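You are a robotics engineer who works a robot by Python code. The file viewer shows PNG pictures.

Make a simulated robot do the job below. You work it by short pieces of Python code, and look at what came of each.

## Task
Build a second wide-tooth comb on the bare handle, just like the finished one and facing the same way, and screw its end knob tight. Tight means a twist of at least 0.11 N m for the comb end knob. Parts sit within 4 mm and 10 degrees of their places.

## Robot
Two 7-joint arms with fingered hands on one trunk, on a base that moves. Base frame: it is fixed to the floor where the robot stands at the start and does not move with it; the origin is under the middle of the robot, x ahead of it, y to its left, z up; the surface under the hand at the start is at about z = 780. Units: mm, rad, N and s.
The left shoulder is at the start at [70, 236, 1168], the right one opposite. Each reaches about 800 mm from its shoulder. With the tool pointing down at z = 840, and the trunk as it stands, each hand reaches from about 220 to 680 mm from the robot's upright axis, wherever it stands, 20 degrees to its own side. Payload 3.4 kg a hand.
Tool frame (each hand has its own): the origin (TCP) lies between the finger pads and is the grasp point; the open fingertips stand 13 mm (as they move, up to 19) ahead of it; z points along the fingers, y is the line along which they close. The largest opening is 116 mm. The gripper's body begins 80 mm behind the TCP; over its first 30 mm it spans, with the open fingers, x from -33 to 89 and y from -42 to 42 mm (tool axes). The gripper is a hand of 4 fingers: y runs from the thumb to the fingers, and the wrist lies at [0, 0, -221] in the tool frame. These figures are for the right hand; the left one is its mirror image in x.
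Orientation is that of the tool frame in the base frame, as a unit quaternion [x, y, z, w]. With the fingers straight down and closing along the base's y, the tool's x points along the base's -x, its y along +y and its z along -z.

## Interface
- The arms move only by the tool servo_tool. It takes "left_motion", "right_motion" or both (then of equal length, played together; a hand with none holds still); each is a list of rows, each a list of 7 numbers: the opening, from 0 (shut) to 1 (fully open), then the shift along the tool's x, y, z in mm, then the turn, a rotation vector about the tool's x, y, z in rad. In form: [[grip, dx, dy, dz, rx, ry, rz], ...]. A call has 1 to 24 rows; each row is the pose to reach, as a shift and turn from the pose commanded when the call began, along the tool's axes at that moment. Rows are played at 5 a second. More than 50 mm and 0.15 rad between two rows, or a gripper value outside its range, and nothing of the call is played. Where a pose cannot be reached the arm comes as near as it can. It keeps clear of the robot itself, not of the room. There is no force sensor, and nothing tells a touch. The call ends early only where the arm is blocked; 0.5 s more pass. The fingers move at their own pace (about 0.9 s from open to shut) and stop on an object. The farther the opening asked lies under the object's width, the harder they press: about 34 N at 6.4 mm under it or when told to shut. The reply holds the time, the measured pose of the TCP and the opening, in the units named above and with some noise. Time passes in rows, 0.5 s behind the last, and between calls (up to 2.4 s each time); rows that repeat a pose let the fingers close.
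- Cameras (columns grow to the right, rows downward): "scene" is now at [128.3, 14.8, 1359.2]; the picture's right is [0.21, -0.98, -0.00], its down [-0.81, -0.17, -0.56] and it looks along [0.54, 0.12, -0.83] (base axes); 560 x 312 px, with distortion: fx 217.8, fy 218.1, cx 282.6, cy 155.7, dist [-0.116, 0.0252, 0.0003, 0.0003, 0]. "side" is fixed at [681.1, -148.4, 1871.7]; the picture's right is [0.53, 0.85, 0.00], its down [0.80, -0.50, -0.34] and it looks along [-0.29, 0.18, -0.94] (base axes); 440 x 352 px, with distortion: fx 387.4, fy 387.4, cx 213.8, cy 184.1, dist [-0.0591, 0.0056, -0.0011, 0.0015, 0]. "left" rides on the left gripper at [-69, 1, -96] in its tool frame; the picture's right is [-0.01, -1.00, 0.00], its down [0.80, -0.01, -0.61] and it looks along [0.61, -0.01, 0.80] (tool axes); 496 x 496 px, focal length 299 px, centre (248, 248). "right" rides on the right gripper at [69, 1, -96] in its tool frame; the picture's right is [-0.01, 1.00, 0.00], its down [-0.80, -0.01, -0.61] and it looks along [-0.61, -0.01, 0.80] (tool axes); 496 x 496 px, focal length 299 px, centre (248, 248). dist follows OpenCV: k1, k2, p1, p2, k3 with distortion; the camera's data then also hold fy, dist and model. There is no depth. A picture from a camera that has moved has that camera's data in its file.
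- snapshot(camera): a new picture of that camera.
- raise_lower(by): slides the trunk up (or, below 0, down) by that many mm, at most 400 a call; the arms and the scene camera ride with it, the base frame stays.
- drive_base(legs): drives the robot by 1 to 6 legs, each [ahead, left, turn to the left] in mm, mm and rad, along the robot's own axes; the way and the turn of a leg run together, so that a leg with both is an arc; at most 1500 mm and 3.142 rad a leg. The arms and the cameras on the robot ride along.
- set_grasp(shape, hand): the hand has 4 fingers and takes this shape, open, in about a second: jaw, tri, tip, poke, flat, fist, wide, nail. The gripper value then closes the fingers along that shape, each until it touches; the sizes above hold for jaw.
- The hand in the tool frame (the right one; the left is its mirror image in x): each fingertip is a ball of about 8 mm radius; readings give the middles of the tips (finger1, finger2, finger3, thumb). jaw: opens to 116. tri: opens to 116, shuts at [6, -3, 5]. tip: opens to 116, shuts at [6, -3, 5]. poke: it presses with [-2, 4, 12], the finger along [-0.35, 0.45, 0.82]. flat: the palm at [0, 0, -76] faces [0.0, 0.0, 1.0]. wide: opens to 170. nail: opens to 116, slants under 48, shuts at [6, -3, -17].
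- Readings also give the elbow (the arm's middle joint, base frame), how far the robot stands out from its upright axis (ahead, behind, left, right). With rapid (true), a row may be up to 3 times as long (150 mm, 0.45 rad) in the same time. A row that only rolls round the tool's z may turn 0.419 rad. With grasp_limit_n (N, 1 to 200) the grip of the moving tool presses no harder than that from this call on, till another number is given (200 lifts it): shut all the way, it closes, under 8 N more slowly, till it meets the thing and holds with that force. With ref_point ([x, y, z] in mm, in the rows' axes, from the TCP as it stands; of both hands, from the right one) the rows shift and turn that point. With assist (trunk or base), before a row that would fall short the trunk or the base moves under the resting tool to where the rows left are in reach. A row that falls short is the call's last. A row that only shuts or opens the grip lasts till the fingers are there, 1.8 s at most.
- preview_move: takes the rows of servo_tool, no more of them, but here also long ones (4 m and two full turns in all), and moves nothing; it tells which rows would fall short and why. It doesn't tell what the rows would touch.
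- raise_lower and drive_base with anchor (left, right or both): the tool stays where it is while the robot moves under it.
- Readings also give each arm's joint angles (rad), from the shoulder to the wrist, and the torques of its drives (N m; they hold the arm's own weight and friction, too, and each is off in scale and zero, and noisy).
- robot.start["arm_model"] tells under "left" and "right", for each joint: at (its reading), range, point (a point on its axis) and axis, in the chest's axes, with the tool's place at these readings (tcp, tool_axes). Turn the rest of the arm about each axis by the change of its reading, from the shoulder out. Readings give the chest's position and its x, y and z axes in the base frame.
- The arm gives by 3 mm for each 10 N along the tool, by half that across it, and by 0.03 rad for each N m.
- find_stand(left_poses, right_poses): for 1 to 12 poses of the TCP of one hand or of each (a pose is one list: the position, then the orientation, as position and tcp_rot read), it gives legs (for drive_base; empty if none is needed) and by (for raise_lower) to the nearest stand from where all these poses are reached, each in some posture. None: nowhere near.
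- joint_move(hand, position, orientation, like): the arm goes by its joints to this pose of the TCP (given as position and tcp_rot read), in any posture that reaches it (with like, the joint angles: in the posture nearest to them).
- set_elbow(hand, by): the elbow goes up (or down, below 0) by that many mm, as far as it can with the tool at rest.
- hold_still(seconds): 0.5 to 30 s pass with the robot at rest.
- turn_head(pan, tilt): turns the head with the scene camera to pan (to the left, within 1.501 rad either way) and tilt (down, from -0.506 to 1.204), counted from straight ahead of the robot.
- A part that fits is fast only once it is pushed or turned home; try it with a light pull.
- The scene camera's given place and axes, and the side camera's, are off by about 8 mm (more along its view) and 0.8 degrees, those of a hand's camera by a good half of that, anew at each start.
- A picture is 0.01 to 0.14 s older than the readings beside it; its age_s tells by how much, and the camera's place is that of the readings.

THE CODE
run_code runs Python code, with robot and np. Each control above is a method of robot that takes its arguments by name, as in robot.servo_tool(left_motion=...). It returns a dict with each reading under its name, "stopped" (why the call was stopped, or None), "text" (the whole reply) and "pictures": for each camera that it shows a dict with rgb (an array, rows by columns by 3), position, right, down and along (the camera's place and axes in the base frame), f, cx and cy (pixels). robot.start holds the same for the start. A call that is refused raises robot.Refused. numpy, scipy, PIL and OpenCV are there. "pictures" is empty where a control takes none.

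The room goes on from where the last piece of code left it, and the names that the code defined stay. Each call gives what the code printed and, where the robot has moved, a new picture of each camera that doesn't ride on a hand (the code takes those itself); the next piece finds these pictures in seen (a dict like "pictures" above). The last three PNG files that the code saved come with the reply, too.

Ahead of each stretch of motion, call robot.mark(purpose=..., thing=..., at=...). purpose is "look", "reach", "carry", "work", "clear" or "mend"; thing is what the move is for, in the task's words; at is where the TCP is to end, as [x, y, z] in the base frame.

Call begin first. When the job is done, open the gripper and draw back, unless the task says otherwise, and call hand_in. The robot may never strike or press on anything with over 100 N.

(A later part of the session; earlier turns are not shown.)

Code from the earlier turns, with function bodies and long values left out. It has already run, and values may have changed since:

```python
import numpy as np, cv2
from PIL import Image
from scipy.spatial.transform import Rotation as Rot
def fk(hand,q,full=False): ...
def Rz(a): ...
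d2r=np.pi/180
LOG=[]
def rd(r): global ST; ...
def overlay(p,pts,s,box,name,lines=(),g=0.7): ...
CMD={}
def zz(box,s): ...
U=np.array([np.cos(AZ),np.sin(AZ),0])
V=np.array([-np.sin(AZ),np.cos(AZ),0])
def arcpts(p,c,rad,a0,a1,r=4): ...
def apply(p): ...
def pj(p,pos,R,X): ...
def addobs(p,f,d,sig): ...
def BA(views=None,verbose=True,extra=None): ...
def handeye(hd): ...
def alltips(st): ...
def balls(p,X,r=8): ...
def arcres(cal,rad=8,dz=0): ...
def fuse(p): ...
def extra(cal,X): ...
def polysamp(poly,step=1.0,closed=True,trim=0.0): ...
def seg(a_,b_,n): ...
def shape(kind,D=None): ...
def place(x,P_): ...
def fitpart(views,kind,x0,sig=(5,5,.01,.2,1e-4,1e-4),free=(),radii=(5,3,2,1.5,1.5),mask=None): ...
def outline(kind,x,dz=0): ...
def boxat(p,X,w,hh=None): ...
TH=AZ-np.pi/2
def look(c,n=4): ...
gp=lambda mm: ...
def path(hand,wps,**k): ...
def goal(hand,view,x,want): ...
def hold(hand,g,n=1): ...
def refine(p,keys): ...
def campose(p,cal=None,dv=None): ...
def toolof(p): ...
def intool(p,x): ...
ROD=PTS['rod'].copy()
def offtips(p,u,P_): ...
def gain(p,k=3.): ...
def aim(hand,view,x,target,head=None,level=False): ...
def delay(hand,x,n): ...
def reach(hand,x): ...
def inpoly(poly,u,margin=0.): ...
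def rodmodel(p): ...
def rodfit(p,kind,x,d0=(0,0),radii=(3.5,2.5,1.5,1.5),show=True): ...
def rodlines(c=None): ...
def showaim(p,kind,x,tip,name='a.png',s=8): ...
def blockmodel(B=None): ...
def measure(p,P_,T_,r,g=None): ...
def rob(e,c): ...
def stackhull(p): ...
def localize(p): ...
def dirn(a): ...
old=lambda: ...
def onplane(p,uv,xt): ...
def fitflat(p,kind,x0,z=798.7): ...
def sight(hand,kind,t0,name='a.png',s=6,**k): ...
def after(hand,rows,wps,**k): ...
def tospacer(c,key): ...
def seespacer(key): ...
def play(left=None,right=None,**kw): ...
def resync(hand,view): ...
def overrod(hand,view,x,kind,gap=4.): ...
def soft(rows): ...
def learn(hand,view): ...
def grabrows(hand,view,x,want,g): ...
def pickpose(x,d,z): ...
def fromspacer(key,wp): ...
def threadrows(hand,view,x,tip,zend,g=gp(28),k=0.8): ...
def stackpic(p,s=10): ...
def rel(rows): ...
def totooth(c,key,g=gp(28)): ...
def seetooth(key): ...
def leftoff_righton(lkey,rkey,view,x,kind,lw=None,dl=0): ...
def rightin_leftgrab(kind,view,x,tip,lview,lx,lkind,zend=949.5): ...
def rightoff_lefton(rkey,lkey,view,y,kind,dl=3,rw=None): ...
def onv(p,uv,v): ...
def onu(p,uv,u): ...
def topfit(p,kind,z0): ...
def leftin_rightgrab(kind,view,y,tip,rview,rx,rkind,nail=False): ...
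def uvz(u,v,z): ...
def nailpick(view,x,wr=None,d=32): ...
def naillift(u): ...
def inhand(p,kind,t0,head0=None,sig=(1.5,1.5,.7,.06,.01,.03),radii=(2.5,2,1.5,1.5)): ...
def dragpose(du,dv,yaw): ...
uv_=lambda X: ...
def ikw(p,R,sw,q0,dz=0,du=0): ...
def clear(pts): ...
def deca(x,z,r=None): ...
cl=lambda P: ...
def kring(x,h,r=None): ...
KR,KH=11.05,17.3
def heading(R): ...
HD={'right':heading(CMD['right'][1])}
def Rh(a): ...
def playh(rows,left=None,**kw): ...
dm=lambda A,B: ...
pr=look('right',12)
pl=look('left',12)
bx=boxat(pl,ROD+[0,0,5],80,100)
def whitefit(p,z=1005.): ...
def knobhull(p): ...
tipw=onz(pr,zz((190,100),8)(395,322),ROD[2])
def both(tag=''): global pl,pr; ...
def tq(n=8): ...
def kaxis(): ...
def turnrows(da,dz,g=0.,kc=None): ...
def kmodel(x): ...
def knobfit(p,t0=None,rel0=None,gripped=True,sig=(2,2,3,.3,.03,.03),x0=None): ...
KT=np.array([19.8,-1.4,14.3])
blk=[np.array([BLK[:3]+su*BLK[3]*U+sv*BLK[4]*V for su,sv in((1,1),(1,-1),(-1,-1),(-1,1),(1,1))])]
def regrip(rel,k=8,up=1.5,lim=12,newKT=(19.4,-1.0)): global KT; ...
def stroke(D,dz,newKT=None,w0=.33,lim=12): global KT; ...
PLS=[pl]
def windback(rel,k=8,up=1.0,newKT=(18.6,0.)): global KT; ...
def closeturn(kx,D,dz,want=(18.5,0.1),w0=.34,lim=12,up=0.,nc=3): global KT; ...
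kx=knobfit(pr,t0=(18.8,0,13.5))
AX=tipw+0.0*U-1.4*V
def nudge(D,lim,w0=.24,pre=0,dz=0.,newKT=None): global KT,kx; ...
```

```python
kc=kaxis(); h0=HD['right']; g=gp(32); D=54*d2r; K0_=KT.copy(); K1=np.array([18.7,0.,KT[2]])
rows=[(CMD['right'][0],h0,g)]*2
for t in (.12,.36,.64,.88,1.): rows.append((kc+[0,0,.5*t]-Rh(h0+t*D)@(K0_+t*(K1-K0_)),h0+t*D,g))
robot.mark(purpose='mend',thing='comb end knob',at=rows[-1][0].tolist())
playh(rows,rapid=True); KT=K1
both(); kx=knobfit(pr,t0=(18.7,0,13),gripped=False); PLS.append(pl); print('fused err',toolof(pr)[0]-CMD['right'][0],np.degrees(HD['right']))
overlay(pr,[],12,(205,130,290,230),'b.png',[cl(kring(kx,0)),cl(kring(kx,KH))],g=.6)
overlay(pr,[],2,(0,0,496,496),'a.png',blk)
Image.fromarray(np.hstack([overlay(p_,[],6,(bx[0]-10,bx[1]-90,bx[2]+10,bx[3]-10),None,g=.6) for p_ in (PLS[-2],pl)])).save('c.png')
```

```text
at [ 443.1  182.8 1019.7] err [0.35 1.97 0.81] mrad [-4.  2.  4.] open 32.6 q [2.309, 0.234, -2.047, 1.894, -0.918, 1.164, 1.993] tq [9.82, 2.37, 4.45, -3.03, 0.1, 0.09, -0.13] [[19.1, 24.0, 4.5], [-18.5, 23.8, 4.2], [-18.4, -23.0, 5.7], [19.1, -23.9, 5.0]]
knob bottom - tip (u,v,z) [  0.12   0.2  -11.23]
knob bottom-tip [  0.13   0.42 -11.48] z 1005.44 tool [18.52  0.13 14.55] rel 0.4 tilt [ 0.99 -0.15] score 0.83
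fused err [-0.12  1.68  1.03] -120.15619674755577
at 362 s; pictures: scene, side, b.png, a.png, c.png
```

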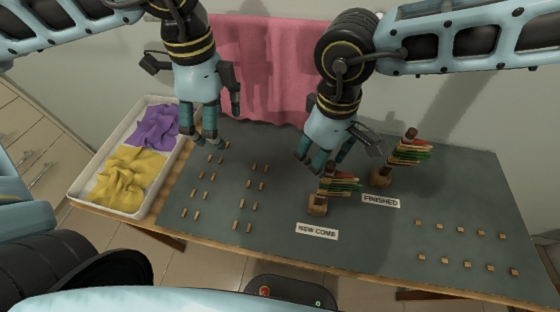

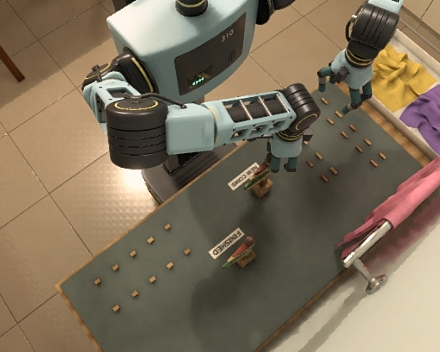

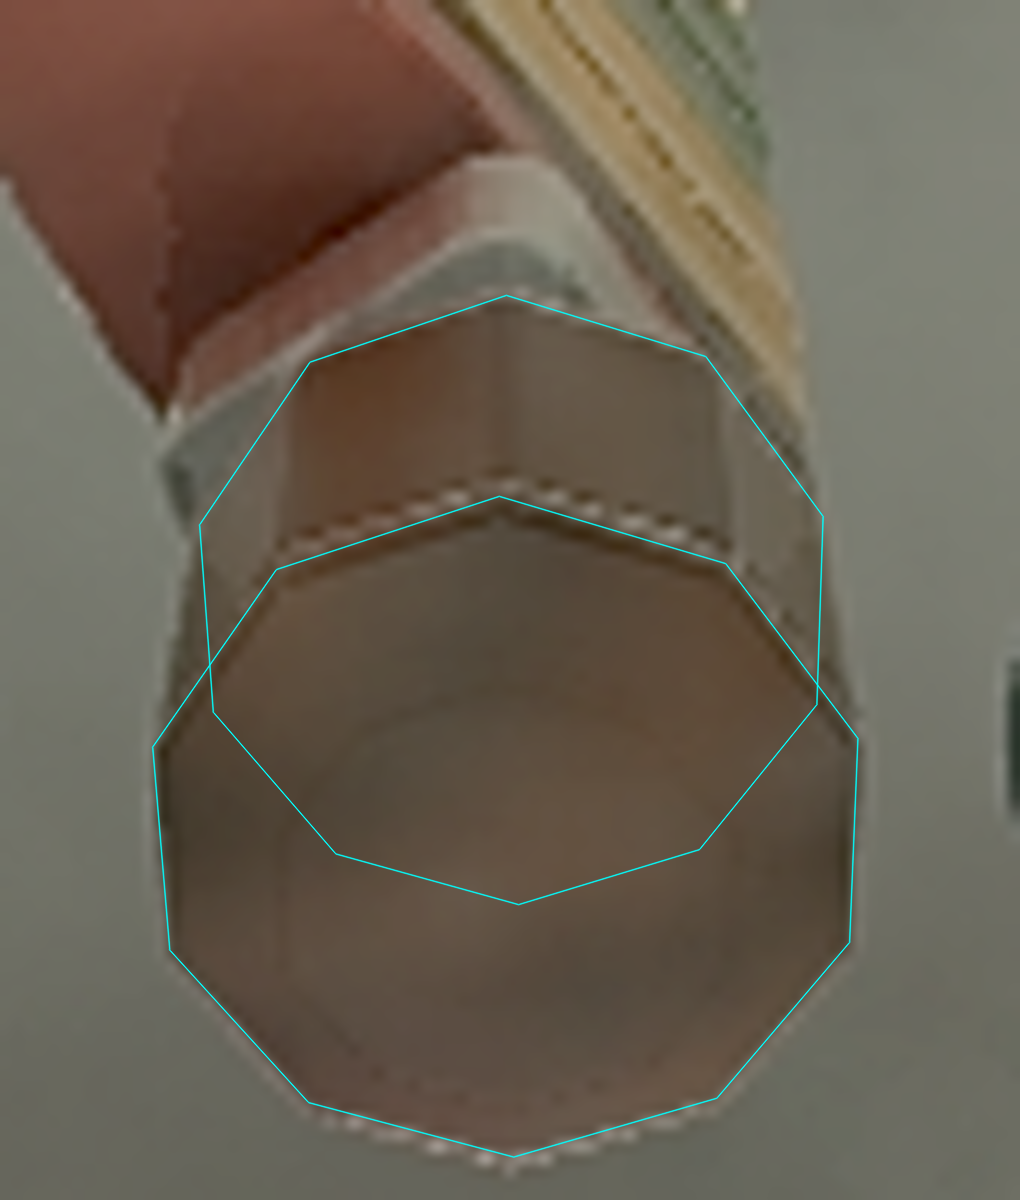

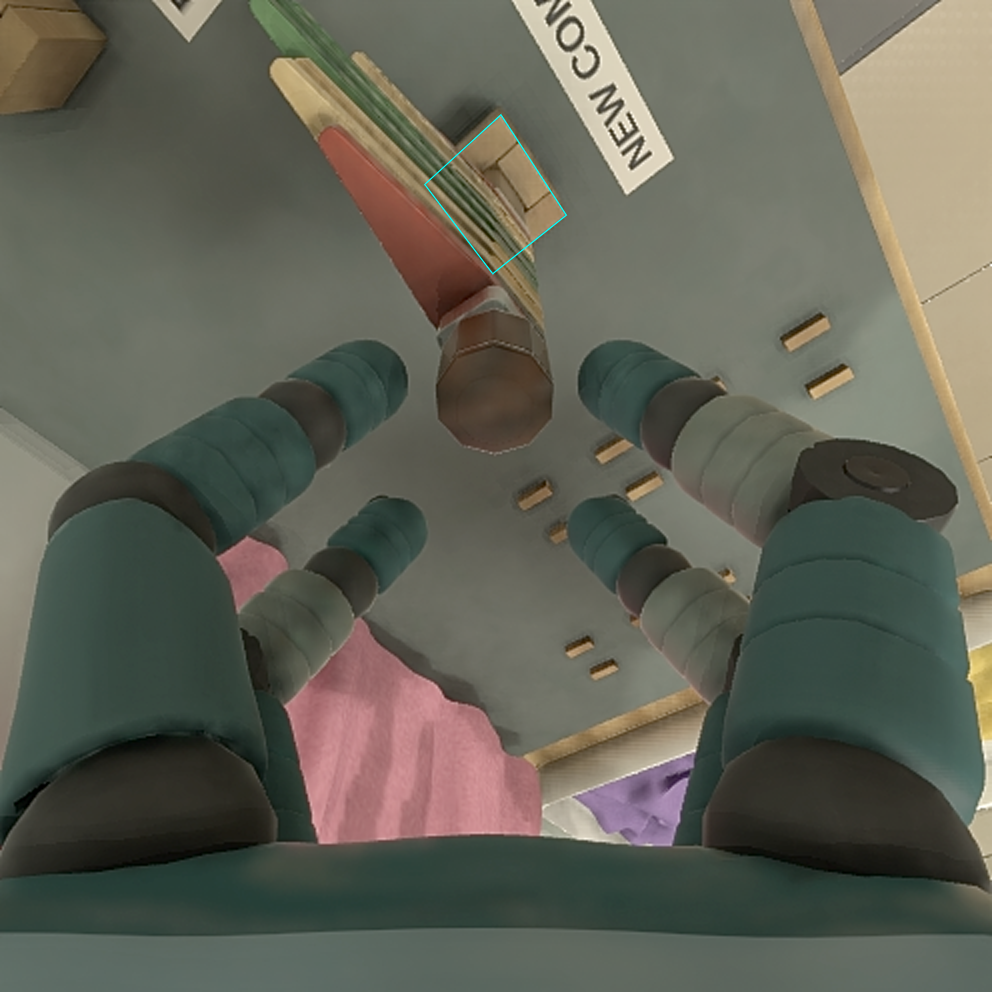

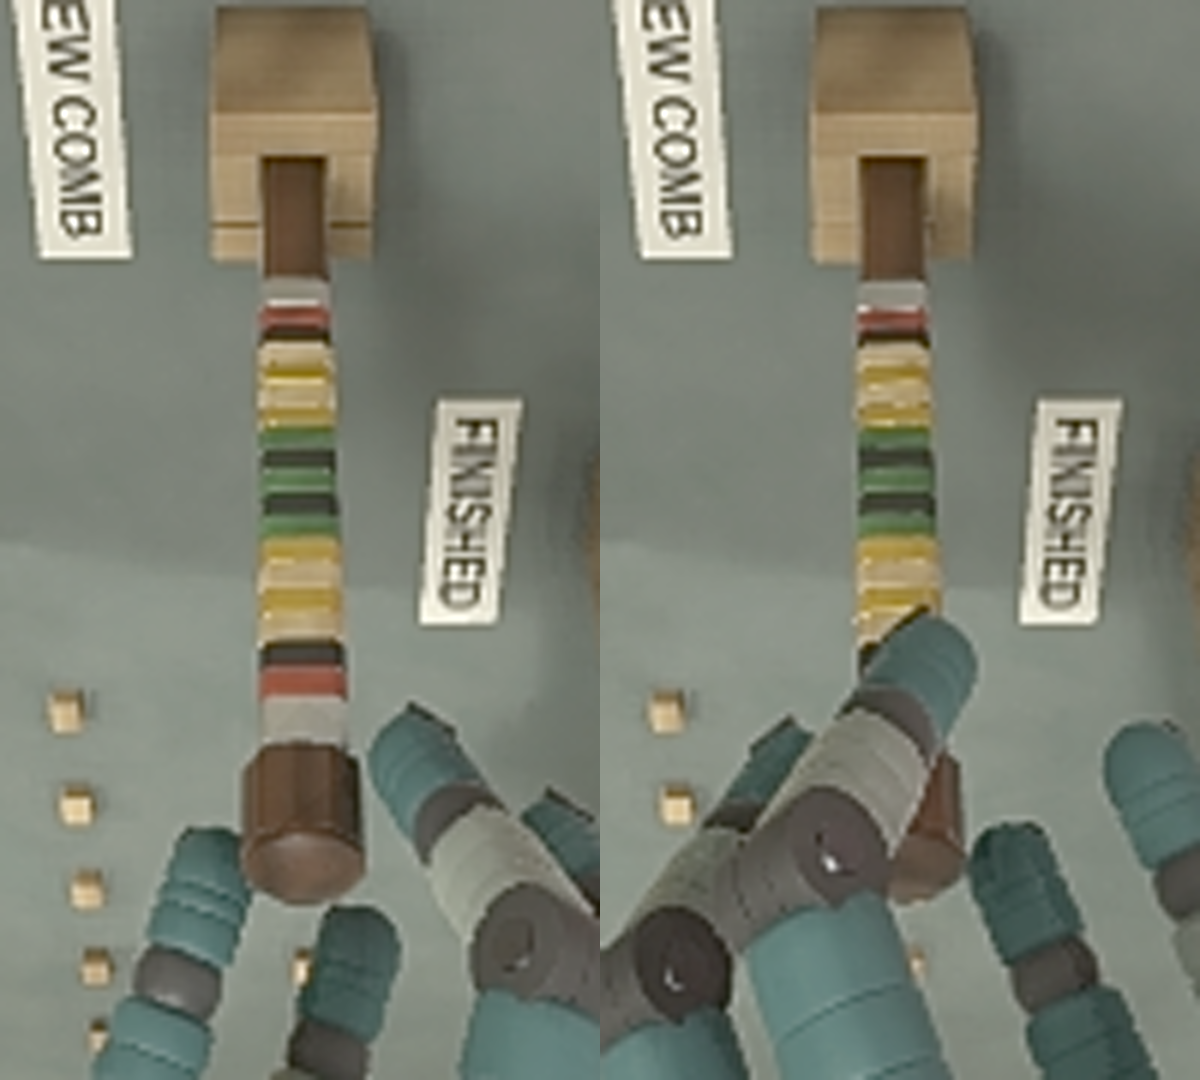

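```python
BASE=np.array(ST['right_joint torques']); h0=HD['right']; p=CMD['right'][0]; kc=kaxis()
rows=[(p,h0,0.)]*6+[(kc-Rh(h0-s)@KT,h0-s,0.) for s in (.05,.11,.17,.2)]
robot.mark(purpose='work',thing='comb end knob',at=rows[-1][0].tolist())
playh(rows,grasp_limit_n=22)
def after_twist():
    global kx
    k0_=kx.copy(); both(); pm,Rm=toolof(pr); kx=knobfit(pr,t0=(KT[0],KT[1],14.))
    print('knob turned %.1f (mod 36)'%np.degrees((k0_[3]-kx[3]+0.1)%(np.pi/5)-0.1),'fused err',pm-CMD['right'][0],'heading',np.degrees(HD['right']),'torque change',np.array(ST['right_joint torques'])-BASE)
    overlay(pr,[],12,(205,130,290,230),'b.png',[cl(kring(kx,0)),cl(kring(kx,KH))],g=.6)
    overlay(pr,[],2,(0,0,496,496),'a.png',blk+outline('red',np.r_[ROD[:2],996.5,TH,0,0])[:1])
after_twist()
```

```text
at [ 447.   179.6 1020.5] err [1.22 0.96 1.61] mrad [-1.  2. 14.] open 10.7 q [2.353, 0.218, -2.093, 1.892, -0.873, 1.127, 2.145] tq [10.31, 2.37, 4.18, -2.8, 0.45, -0.15, 0.15] [[18.4, 17.2, 4.1], [-18.8, 6.9, 3.8], [-19.5, -3.3, 4.2], [18.3, -13.0, 2.8]]
knob bottom - tip (u,v,z) [  1.31  -0.9  -11.39]
knob bottom-tip [  0.57   0.5  -10.63] z 1006.29 tool [18.32  1.53 13.54] rel 6.2 tilt [ 0.19 -0.9 ] score 0.81
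knob turned 5.2 (mod 36) fused err [1.05 0.82 0.95] heading -131.61535265017224 torque change [ 0.49  0.   -0.27  0.23  0.35 -0.24  0.28]
at 365 s; pictures: scene, side, c.png, b.png, a.png
```

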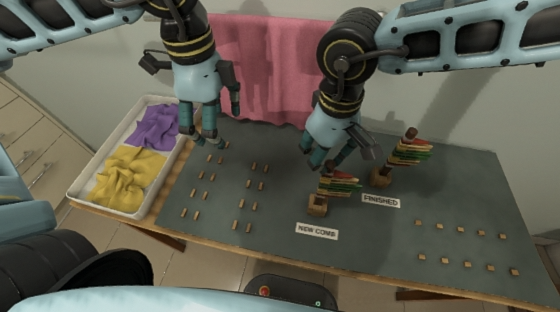

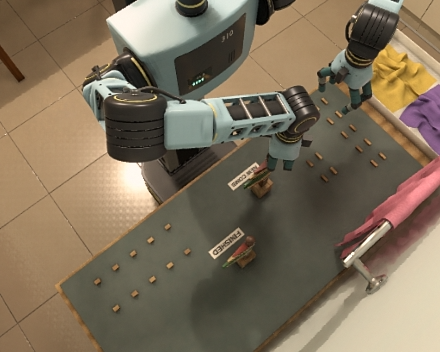

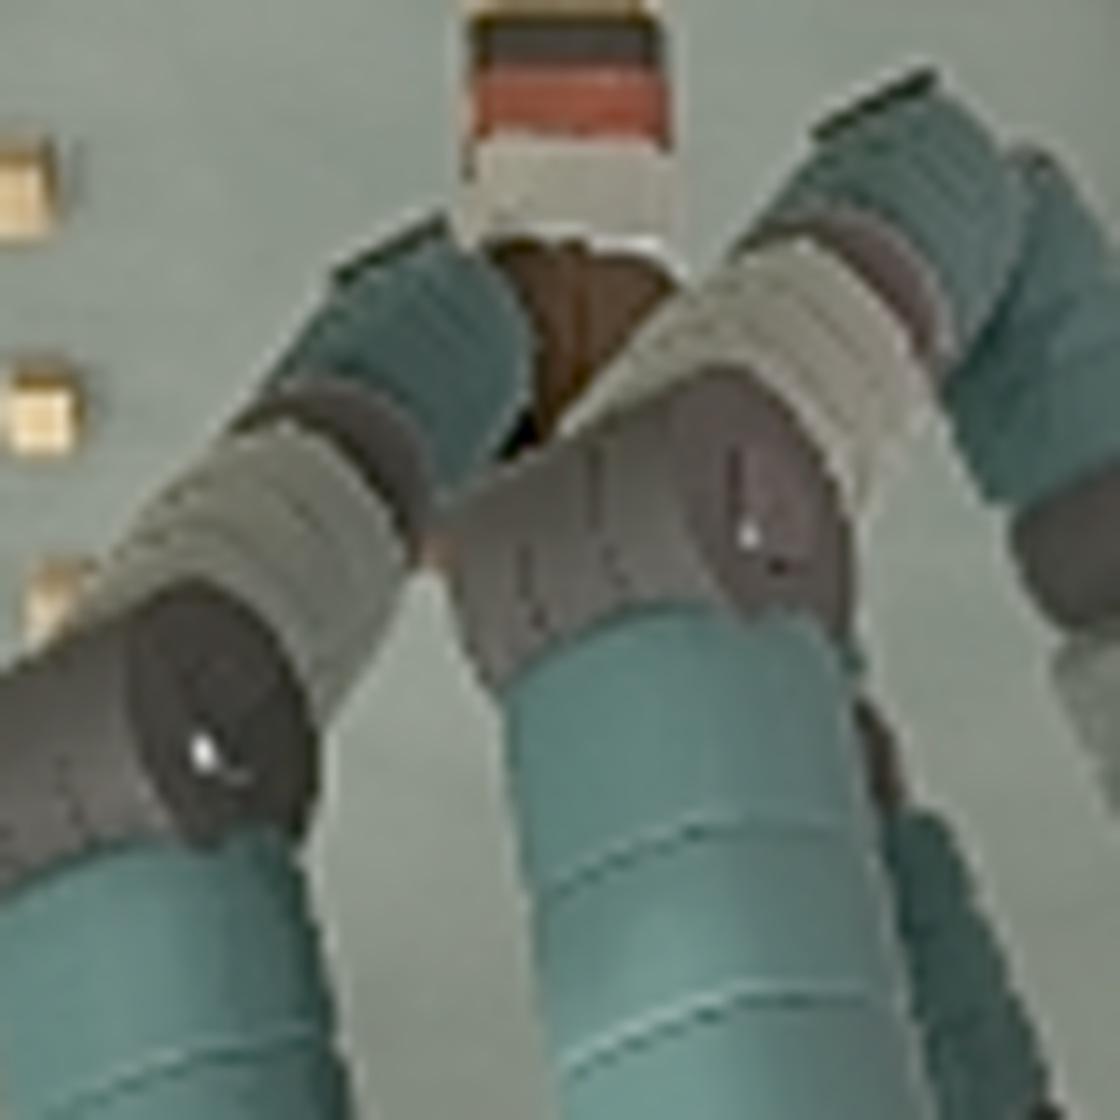

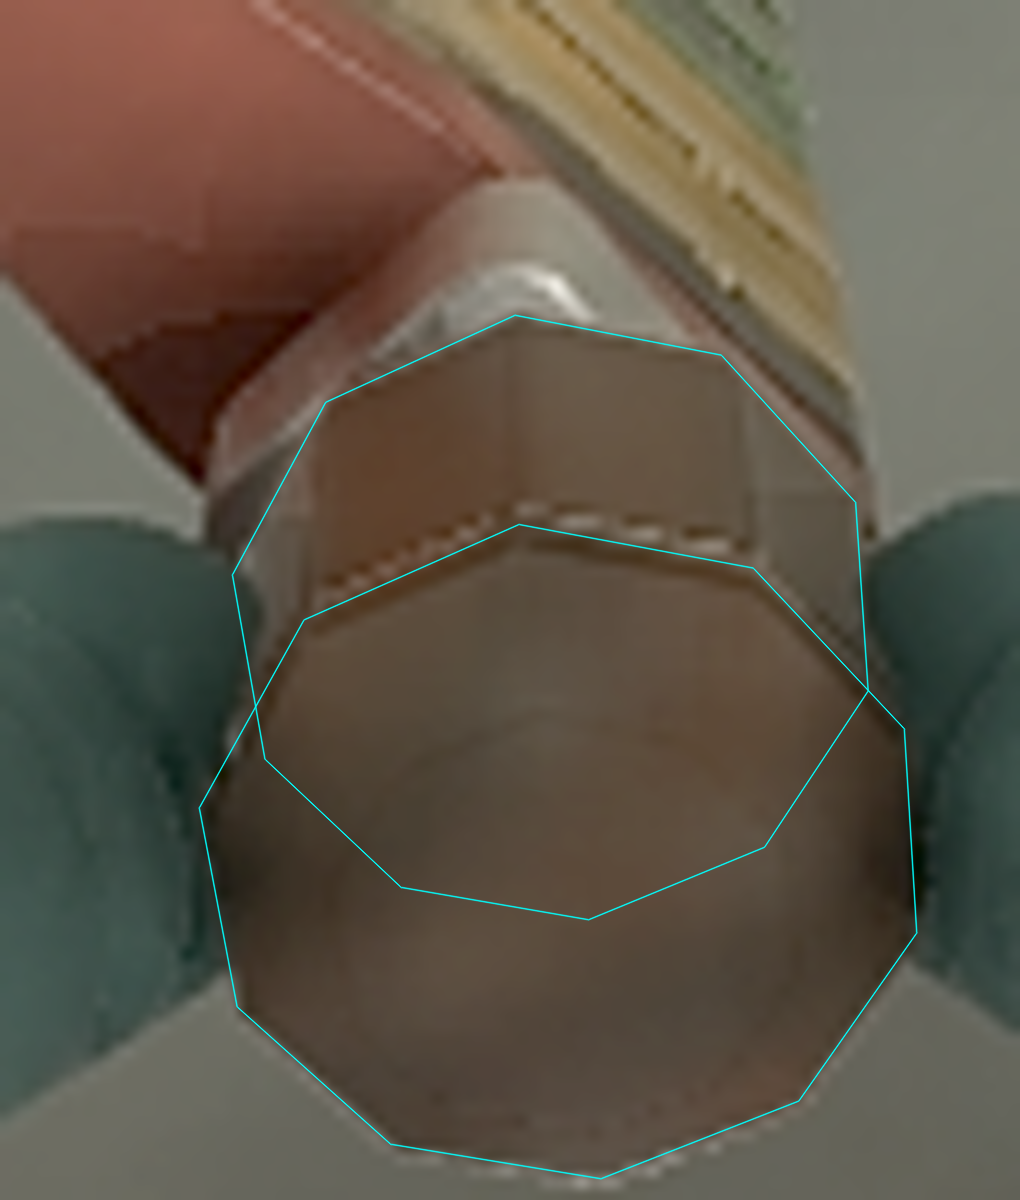

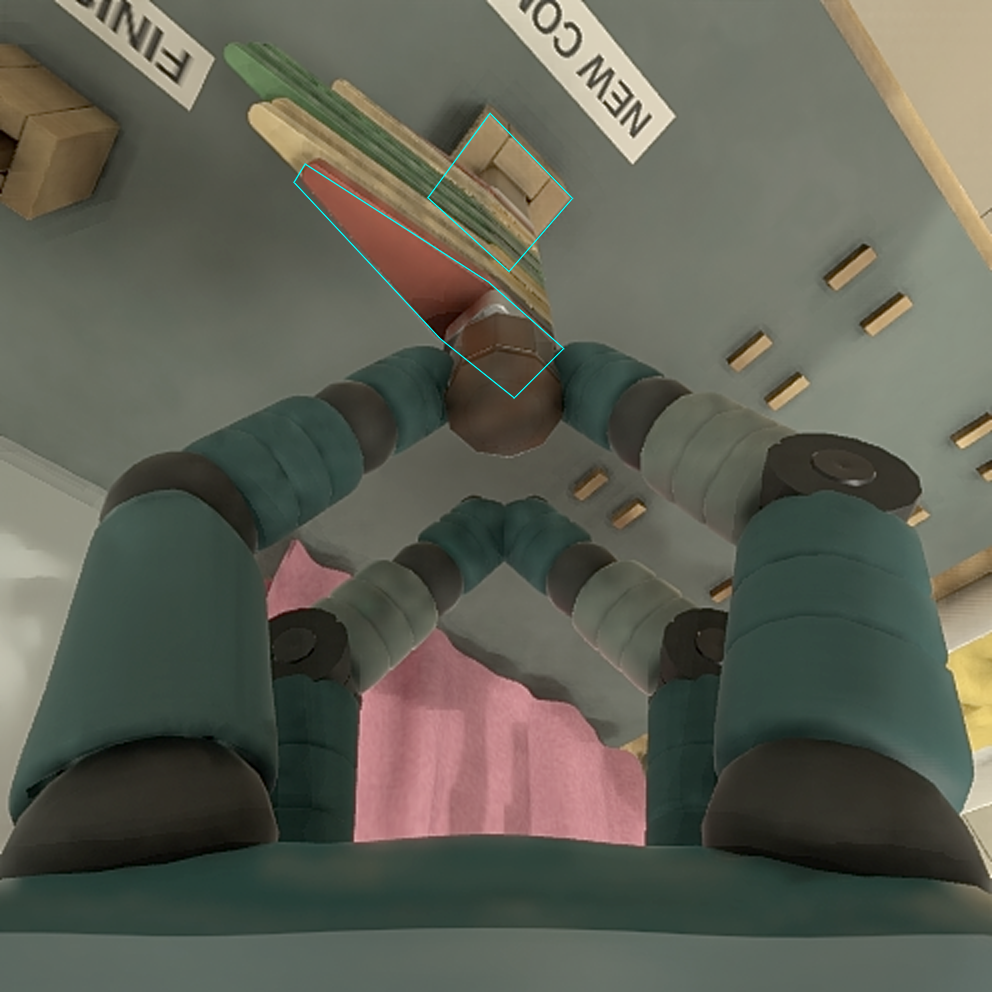

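```python
robot.mark(purpose='work',thing='comb end knob',at=ST['right_position'])
TS=[np.array(ST['right_joint torques'])]
for _ in range(2): rd(robot.hold_still(seconds=0.5)); TS.append(np.array(ST['right_joint torques']))
print(np.array(TS)); Tm=np.mean(TS,0)
free=np.array([s['right_joint torques'] for s in LOG if 293<s['t']<358 and abs(s['right_joint torques'][4])<.3 and s['right_opening']<20])
print('free turning',free[:,4:].mean(0),free[:,4:].std(0),len(free))
q=np.array(ST['right_joint angles']); P0,R0_=fk('right',q); kp=np.array([18.5,1.5,4.]); J=[]
for i in range(7):
    dq=np.zeros(7); dq[i]=1e-4; P1,R1_=fk('right',q+dq)
    J.append(np.r_[R0_.T@((P1+R1_@kp)-(P0+R0_@kp))/1e-4/1000,Rot.from_matrix(R0_.T@R1_).as_rotvec()/1e-4])
J=np.array(J); d=Tm[4:]-free[:,4:].mean(0)
print('Fx,Fy (N), twist on the knob (N m):',np.linalg.solve(J[4:][:,[0,1,5]],d),'raw',d)
k0_=kx.copy(); after_twist()
```

```text
[[10.31  2.37  4.18 -2.8   0.45 -0.15  0.15]
 [ 9.61  1.73  4.33 -2.86  0.39 -0.08  0.11]
 [ 9.88  1.89  4.37 -2.84  0.42 -0.1   0.13]]
free turning [ 0.15  0.04 -0.05] [0.09 0.07 0.02] 13
Fx,Fy (N), twist on the knob (N m): [-0.05  1.17  0.16] raw [ 0.27 -0.15  0.18]
knob bottom - tip (u,v,z) [  1.34  -0.91 -11.47]
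knob bottom-tip [  0.84   0.57 -11.73] z 1005.19 tool [18.08  1.43 14.56] rel 5.8 tilt [-2.09  0.08] score 0.81
knob turned 0.5 (mod 36) fused err [1.09 0.79 0.87] heading -131.61535265017224 torque change [ 0.06 -0.48 -0.08  0.19  0.32 -0.19  0.26]
at 366 s; pictures: scene, side, c.png, b.png, a.png
```

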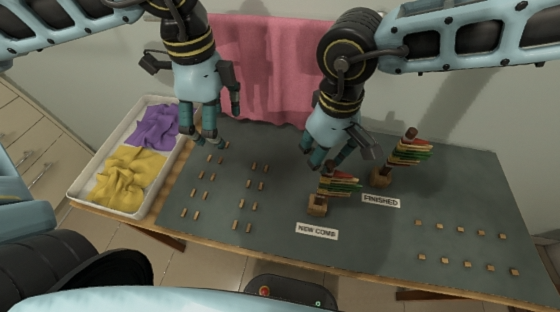

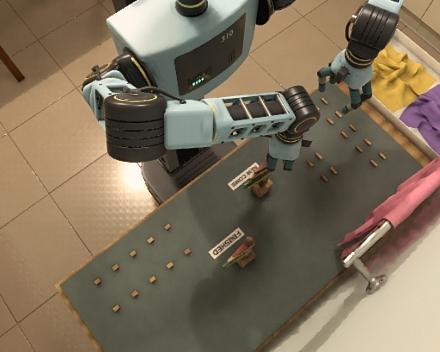

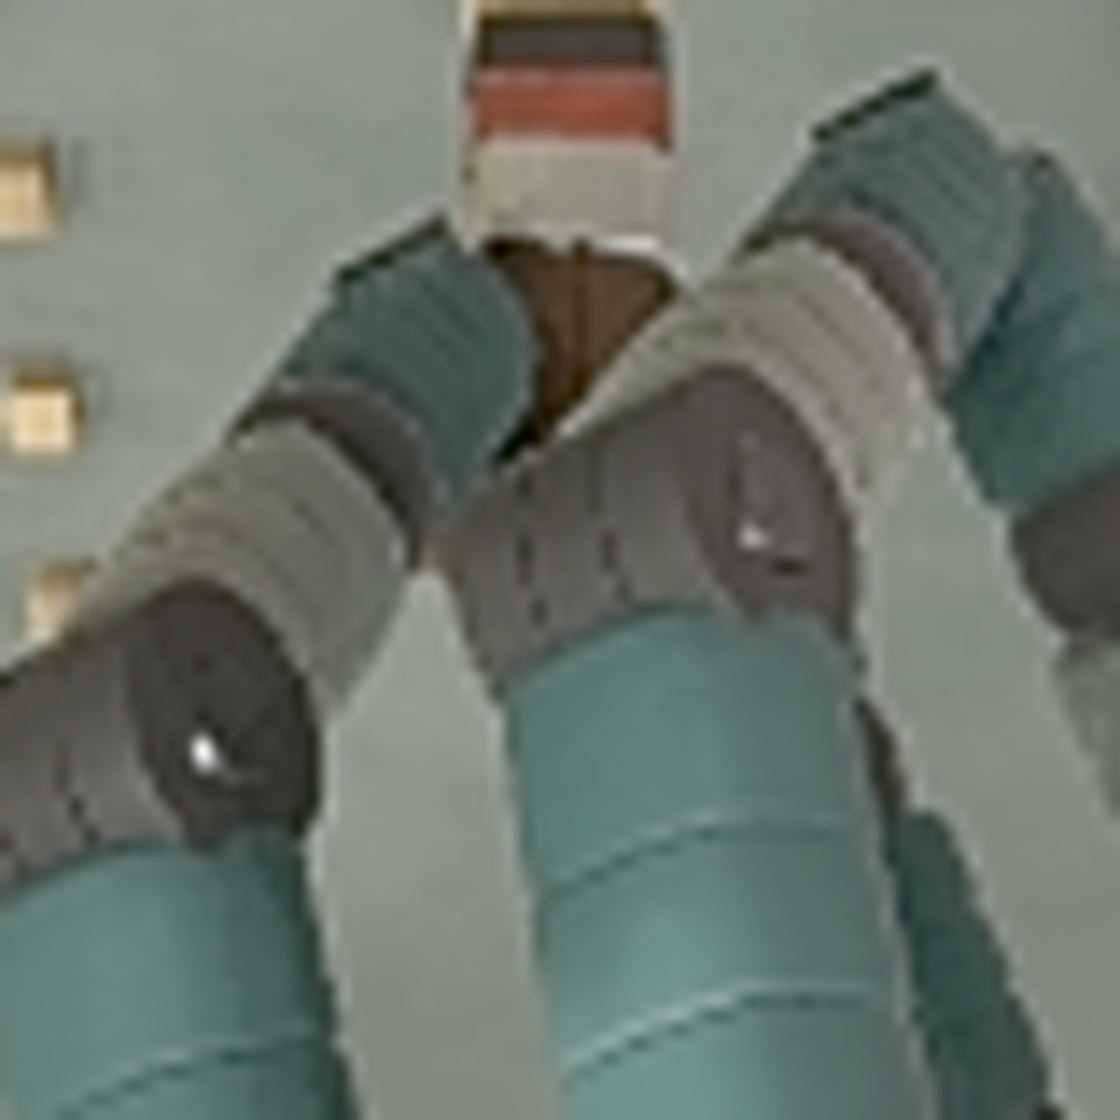

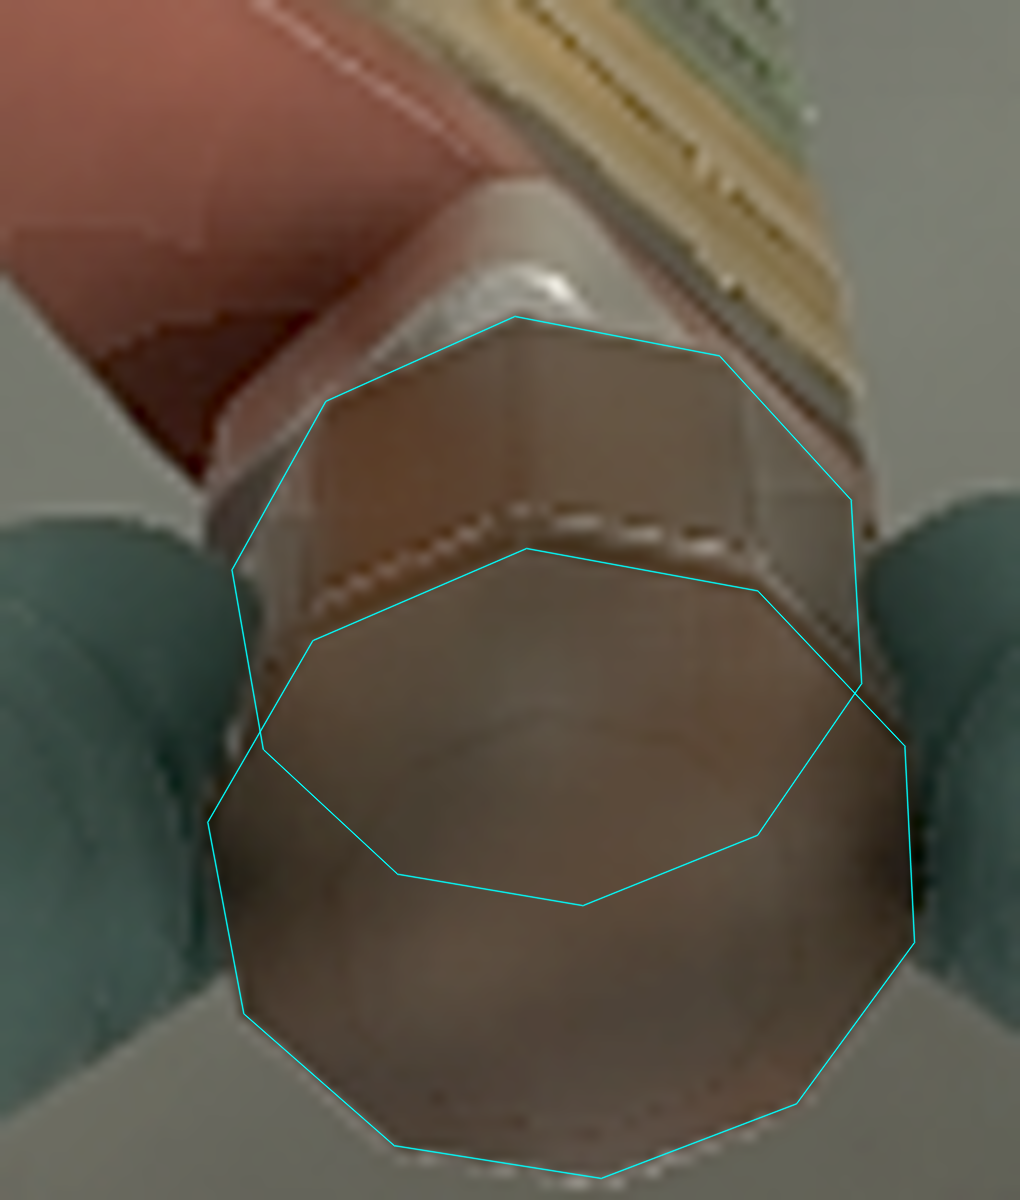

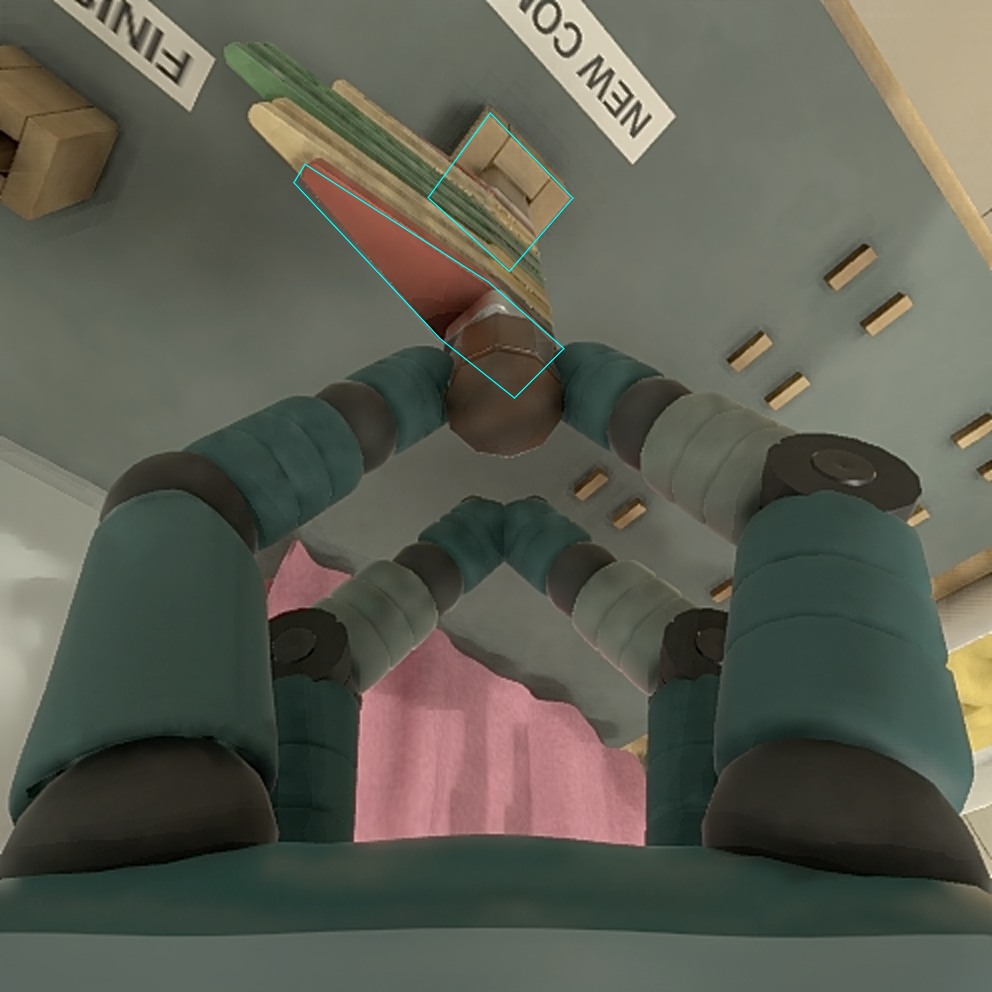

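```python
p=CMD['right'][0]; h0=HD['right']; g=gp(60); end=uvz(410,20,1110)
rows=[(p,h0,g)]*2+[(p+[0,0,z],h0,g) for z in (10,32)]
top=p+[0,0,60]
rows+=[(top+[0,0,0]+(end-top)*t+[0,0,12*np.sin(np.pi*t)],h0+(TH-h0)*u_,g) for t,u_ in ((.04,.06),(.22,.22),(.45,.39),(.67,.56),(.85,.73),(.96,.89),(1,1))]
print(np.array([uv_(r[0]) for r in rows]).round().tolist())
robot.mark(purpose='clear',thing='comb end knob',at=end.tolist())
playh(rows)
pl=look('left',12); ps=look('scene',12); pd=look('side',12); pr=look('right',6)
overlay(pl,[],7,(bx[0]-10,bx[1]-90,bx[2]+80,bx[3]+10),'a.png',g=.6)
overlay(ps,[],10,(295,115,445,225),'b.png')
overlay(pd,[],8,(200,130,330,290),'c.png')
```

```text
[[465.0, 121.0, 1019.0], [465.0, 121.0, 1019.0], [465.0, 121.0, 1029.0], [465.0, 121.0, 1051.0], [463.0, 117.0, 1082.0], [453.0, 98.0, 1093.0], [440.0, 75.0, 1105.0], [428.0, 53.0, 1110.0], [418.0, 35.0, 1111.0], [412.0, 24.0, 1110.0], [410.0, 20.0, 1110.0]]
at [ 403.8   71.9 1111.5] err [-0.34 -0.03  1.5 ] mrad [4. 5. 4.] open 59.4 q [2.447, 0.721, -1.869, 2.173, -0.866, 1.485, 1.316] tq [7.92, -1.61, 4.2, -3.19, 0.14, 0.07, -0.06] [[19.1, 37.4, 4.1], [-19.2, 38.0, 4.0], [-19.1, -38.4, 3.7], [19.1, -38.0, 5.0]]
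at 370 s; pictures: scene, side, a.png, b.png, c.png
```

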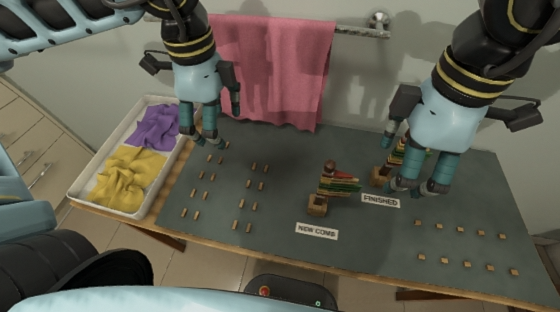

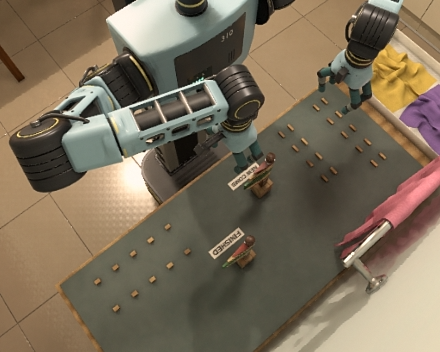

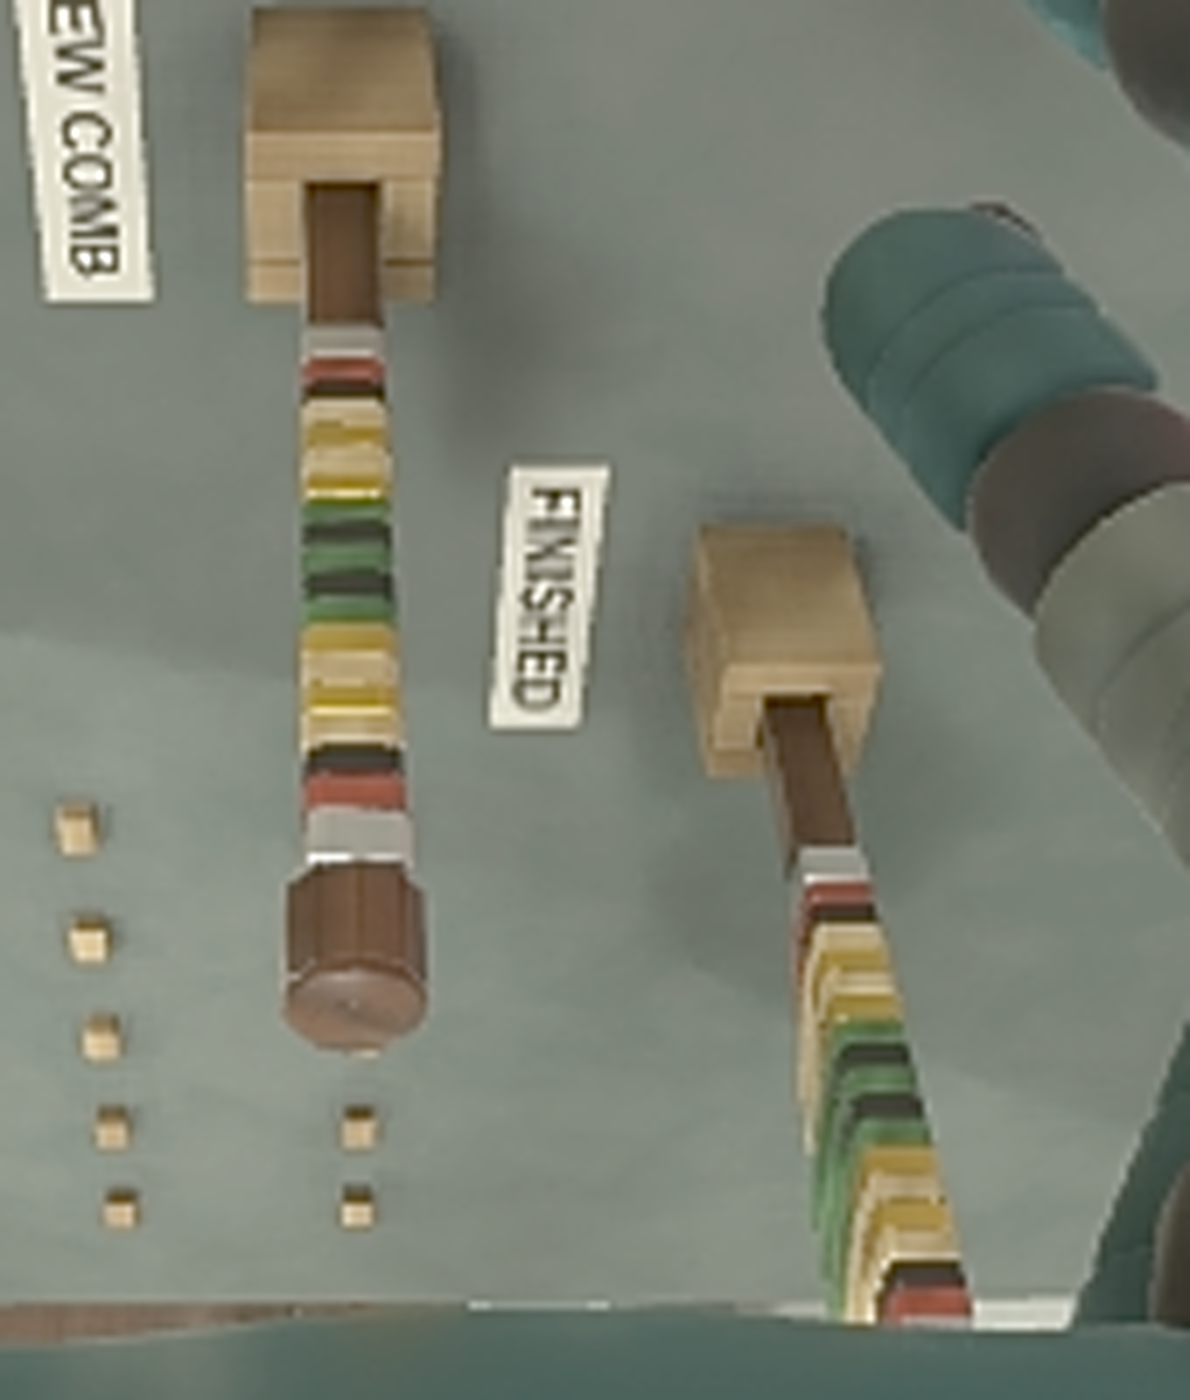

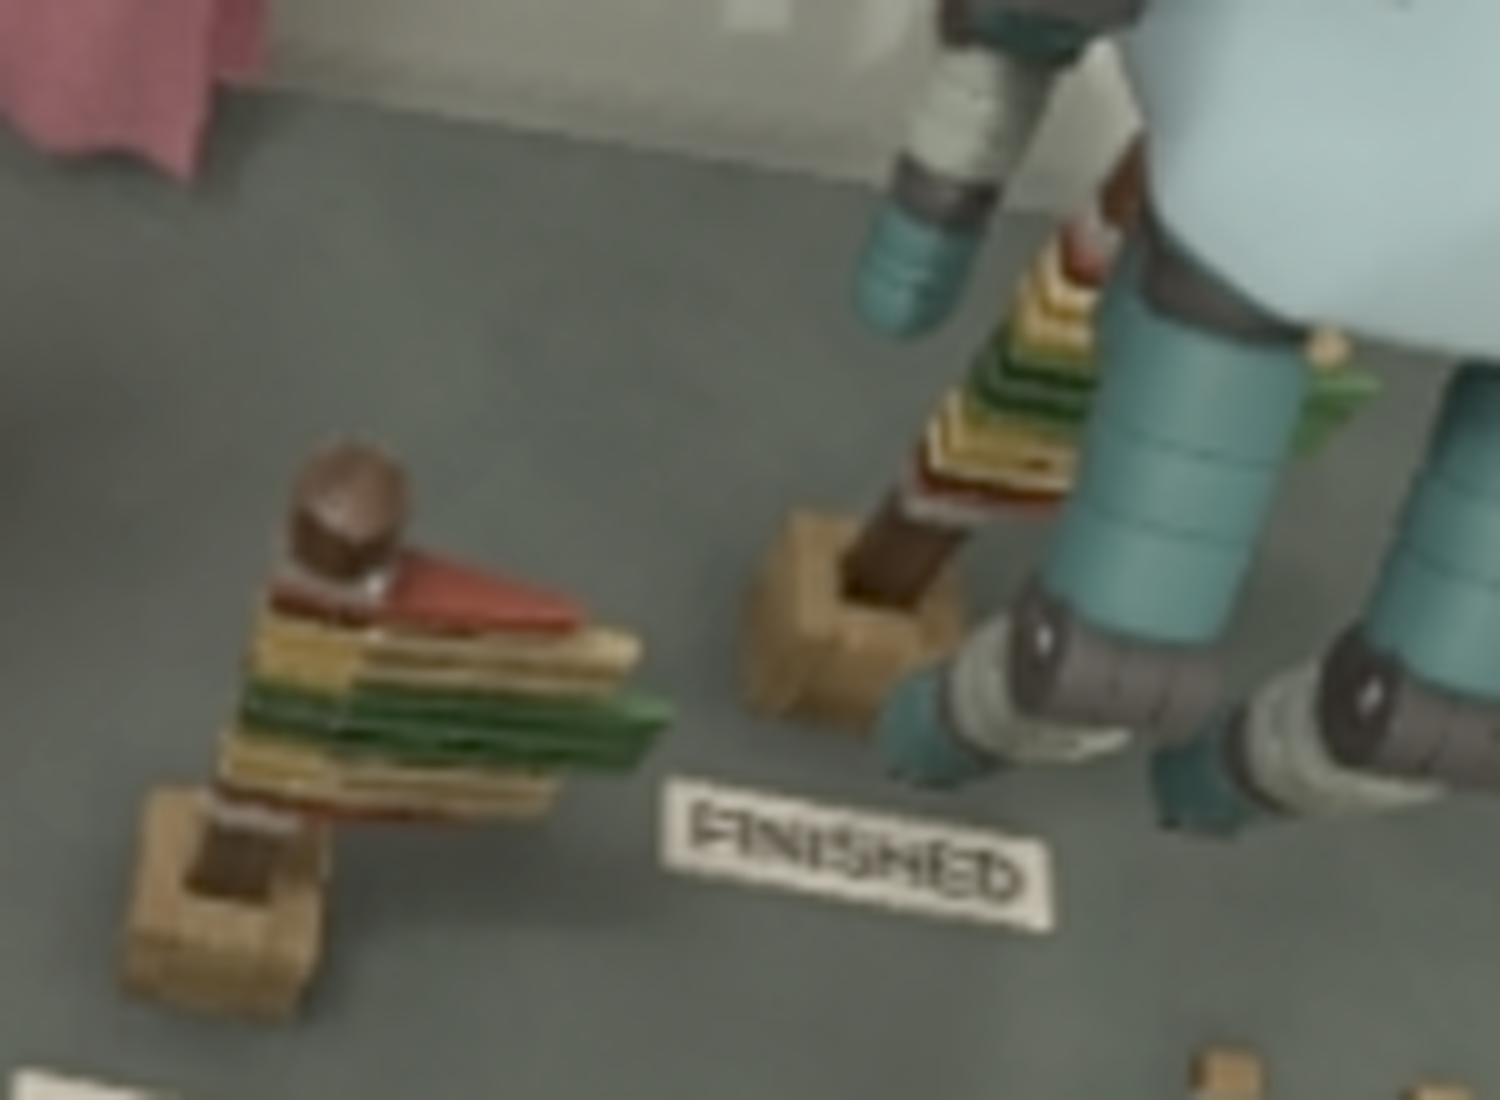

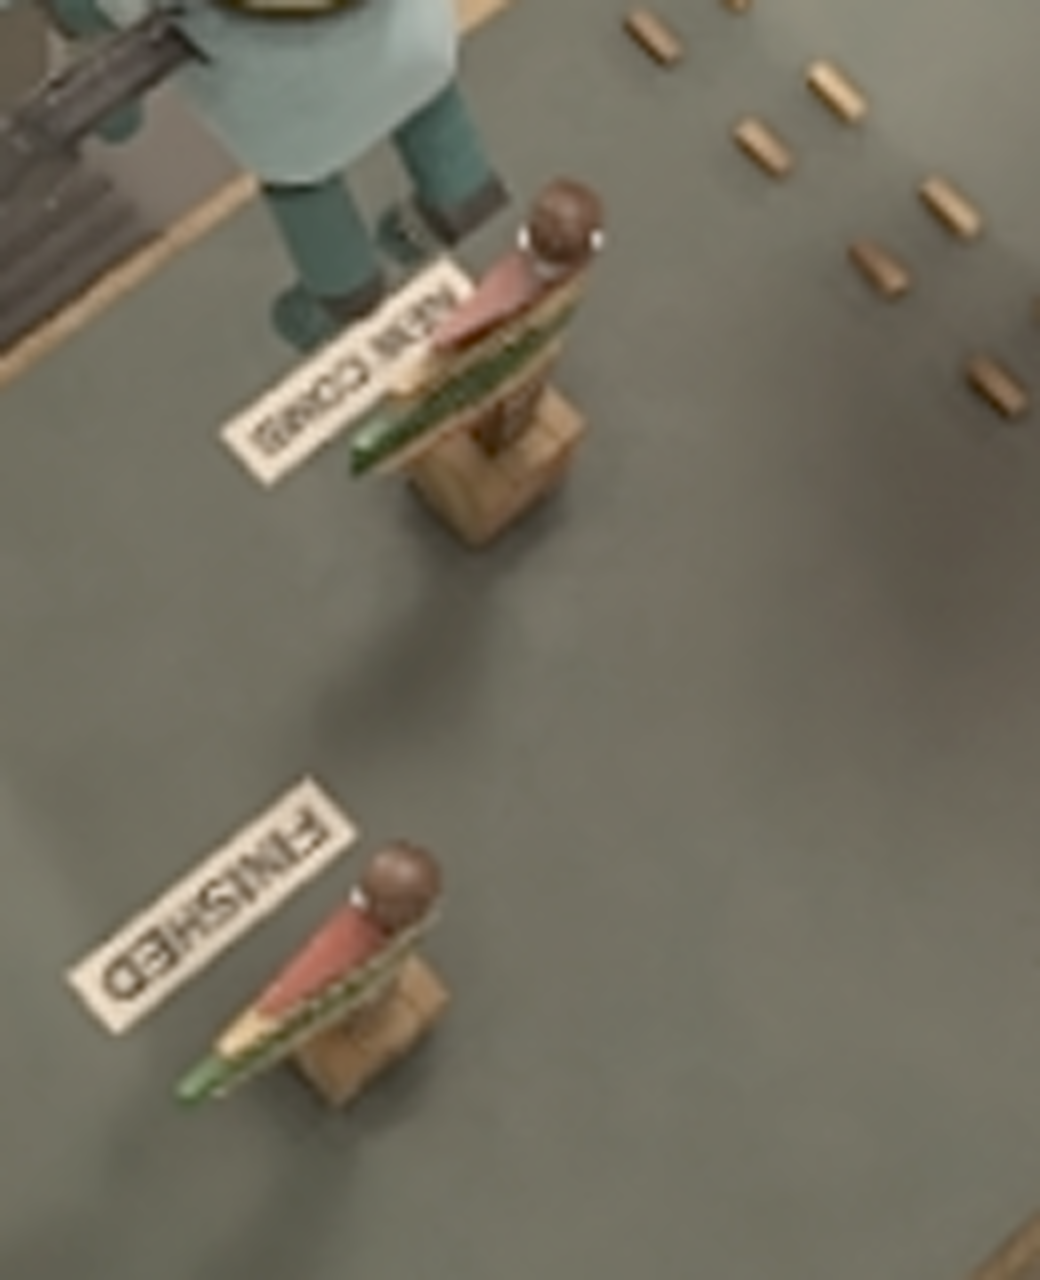

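Request:
hand_in()

```text
Handed in.
```

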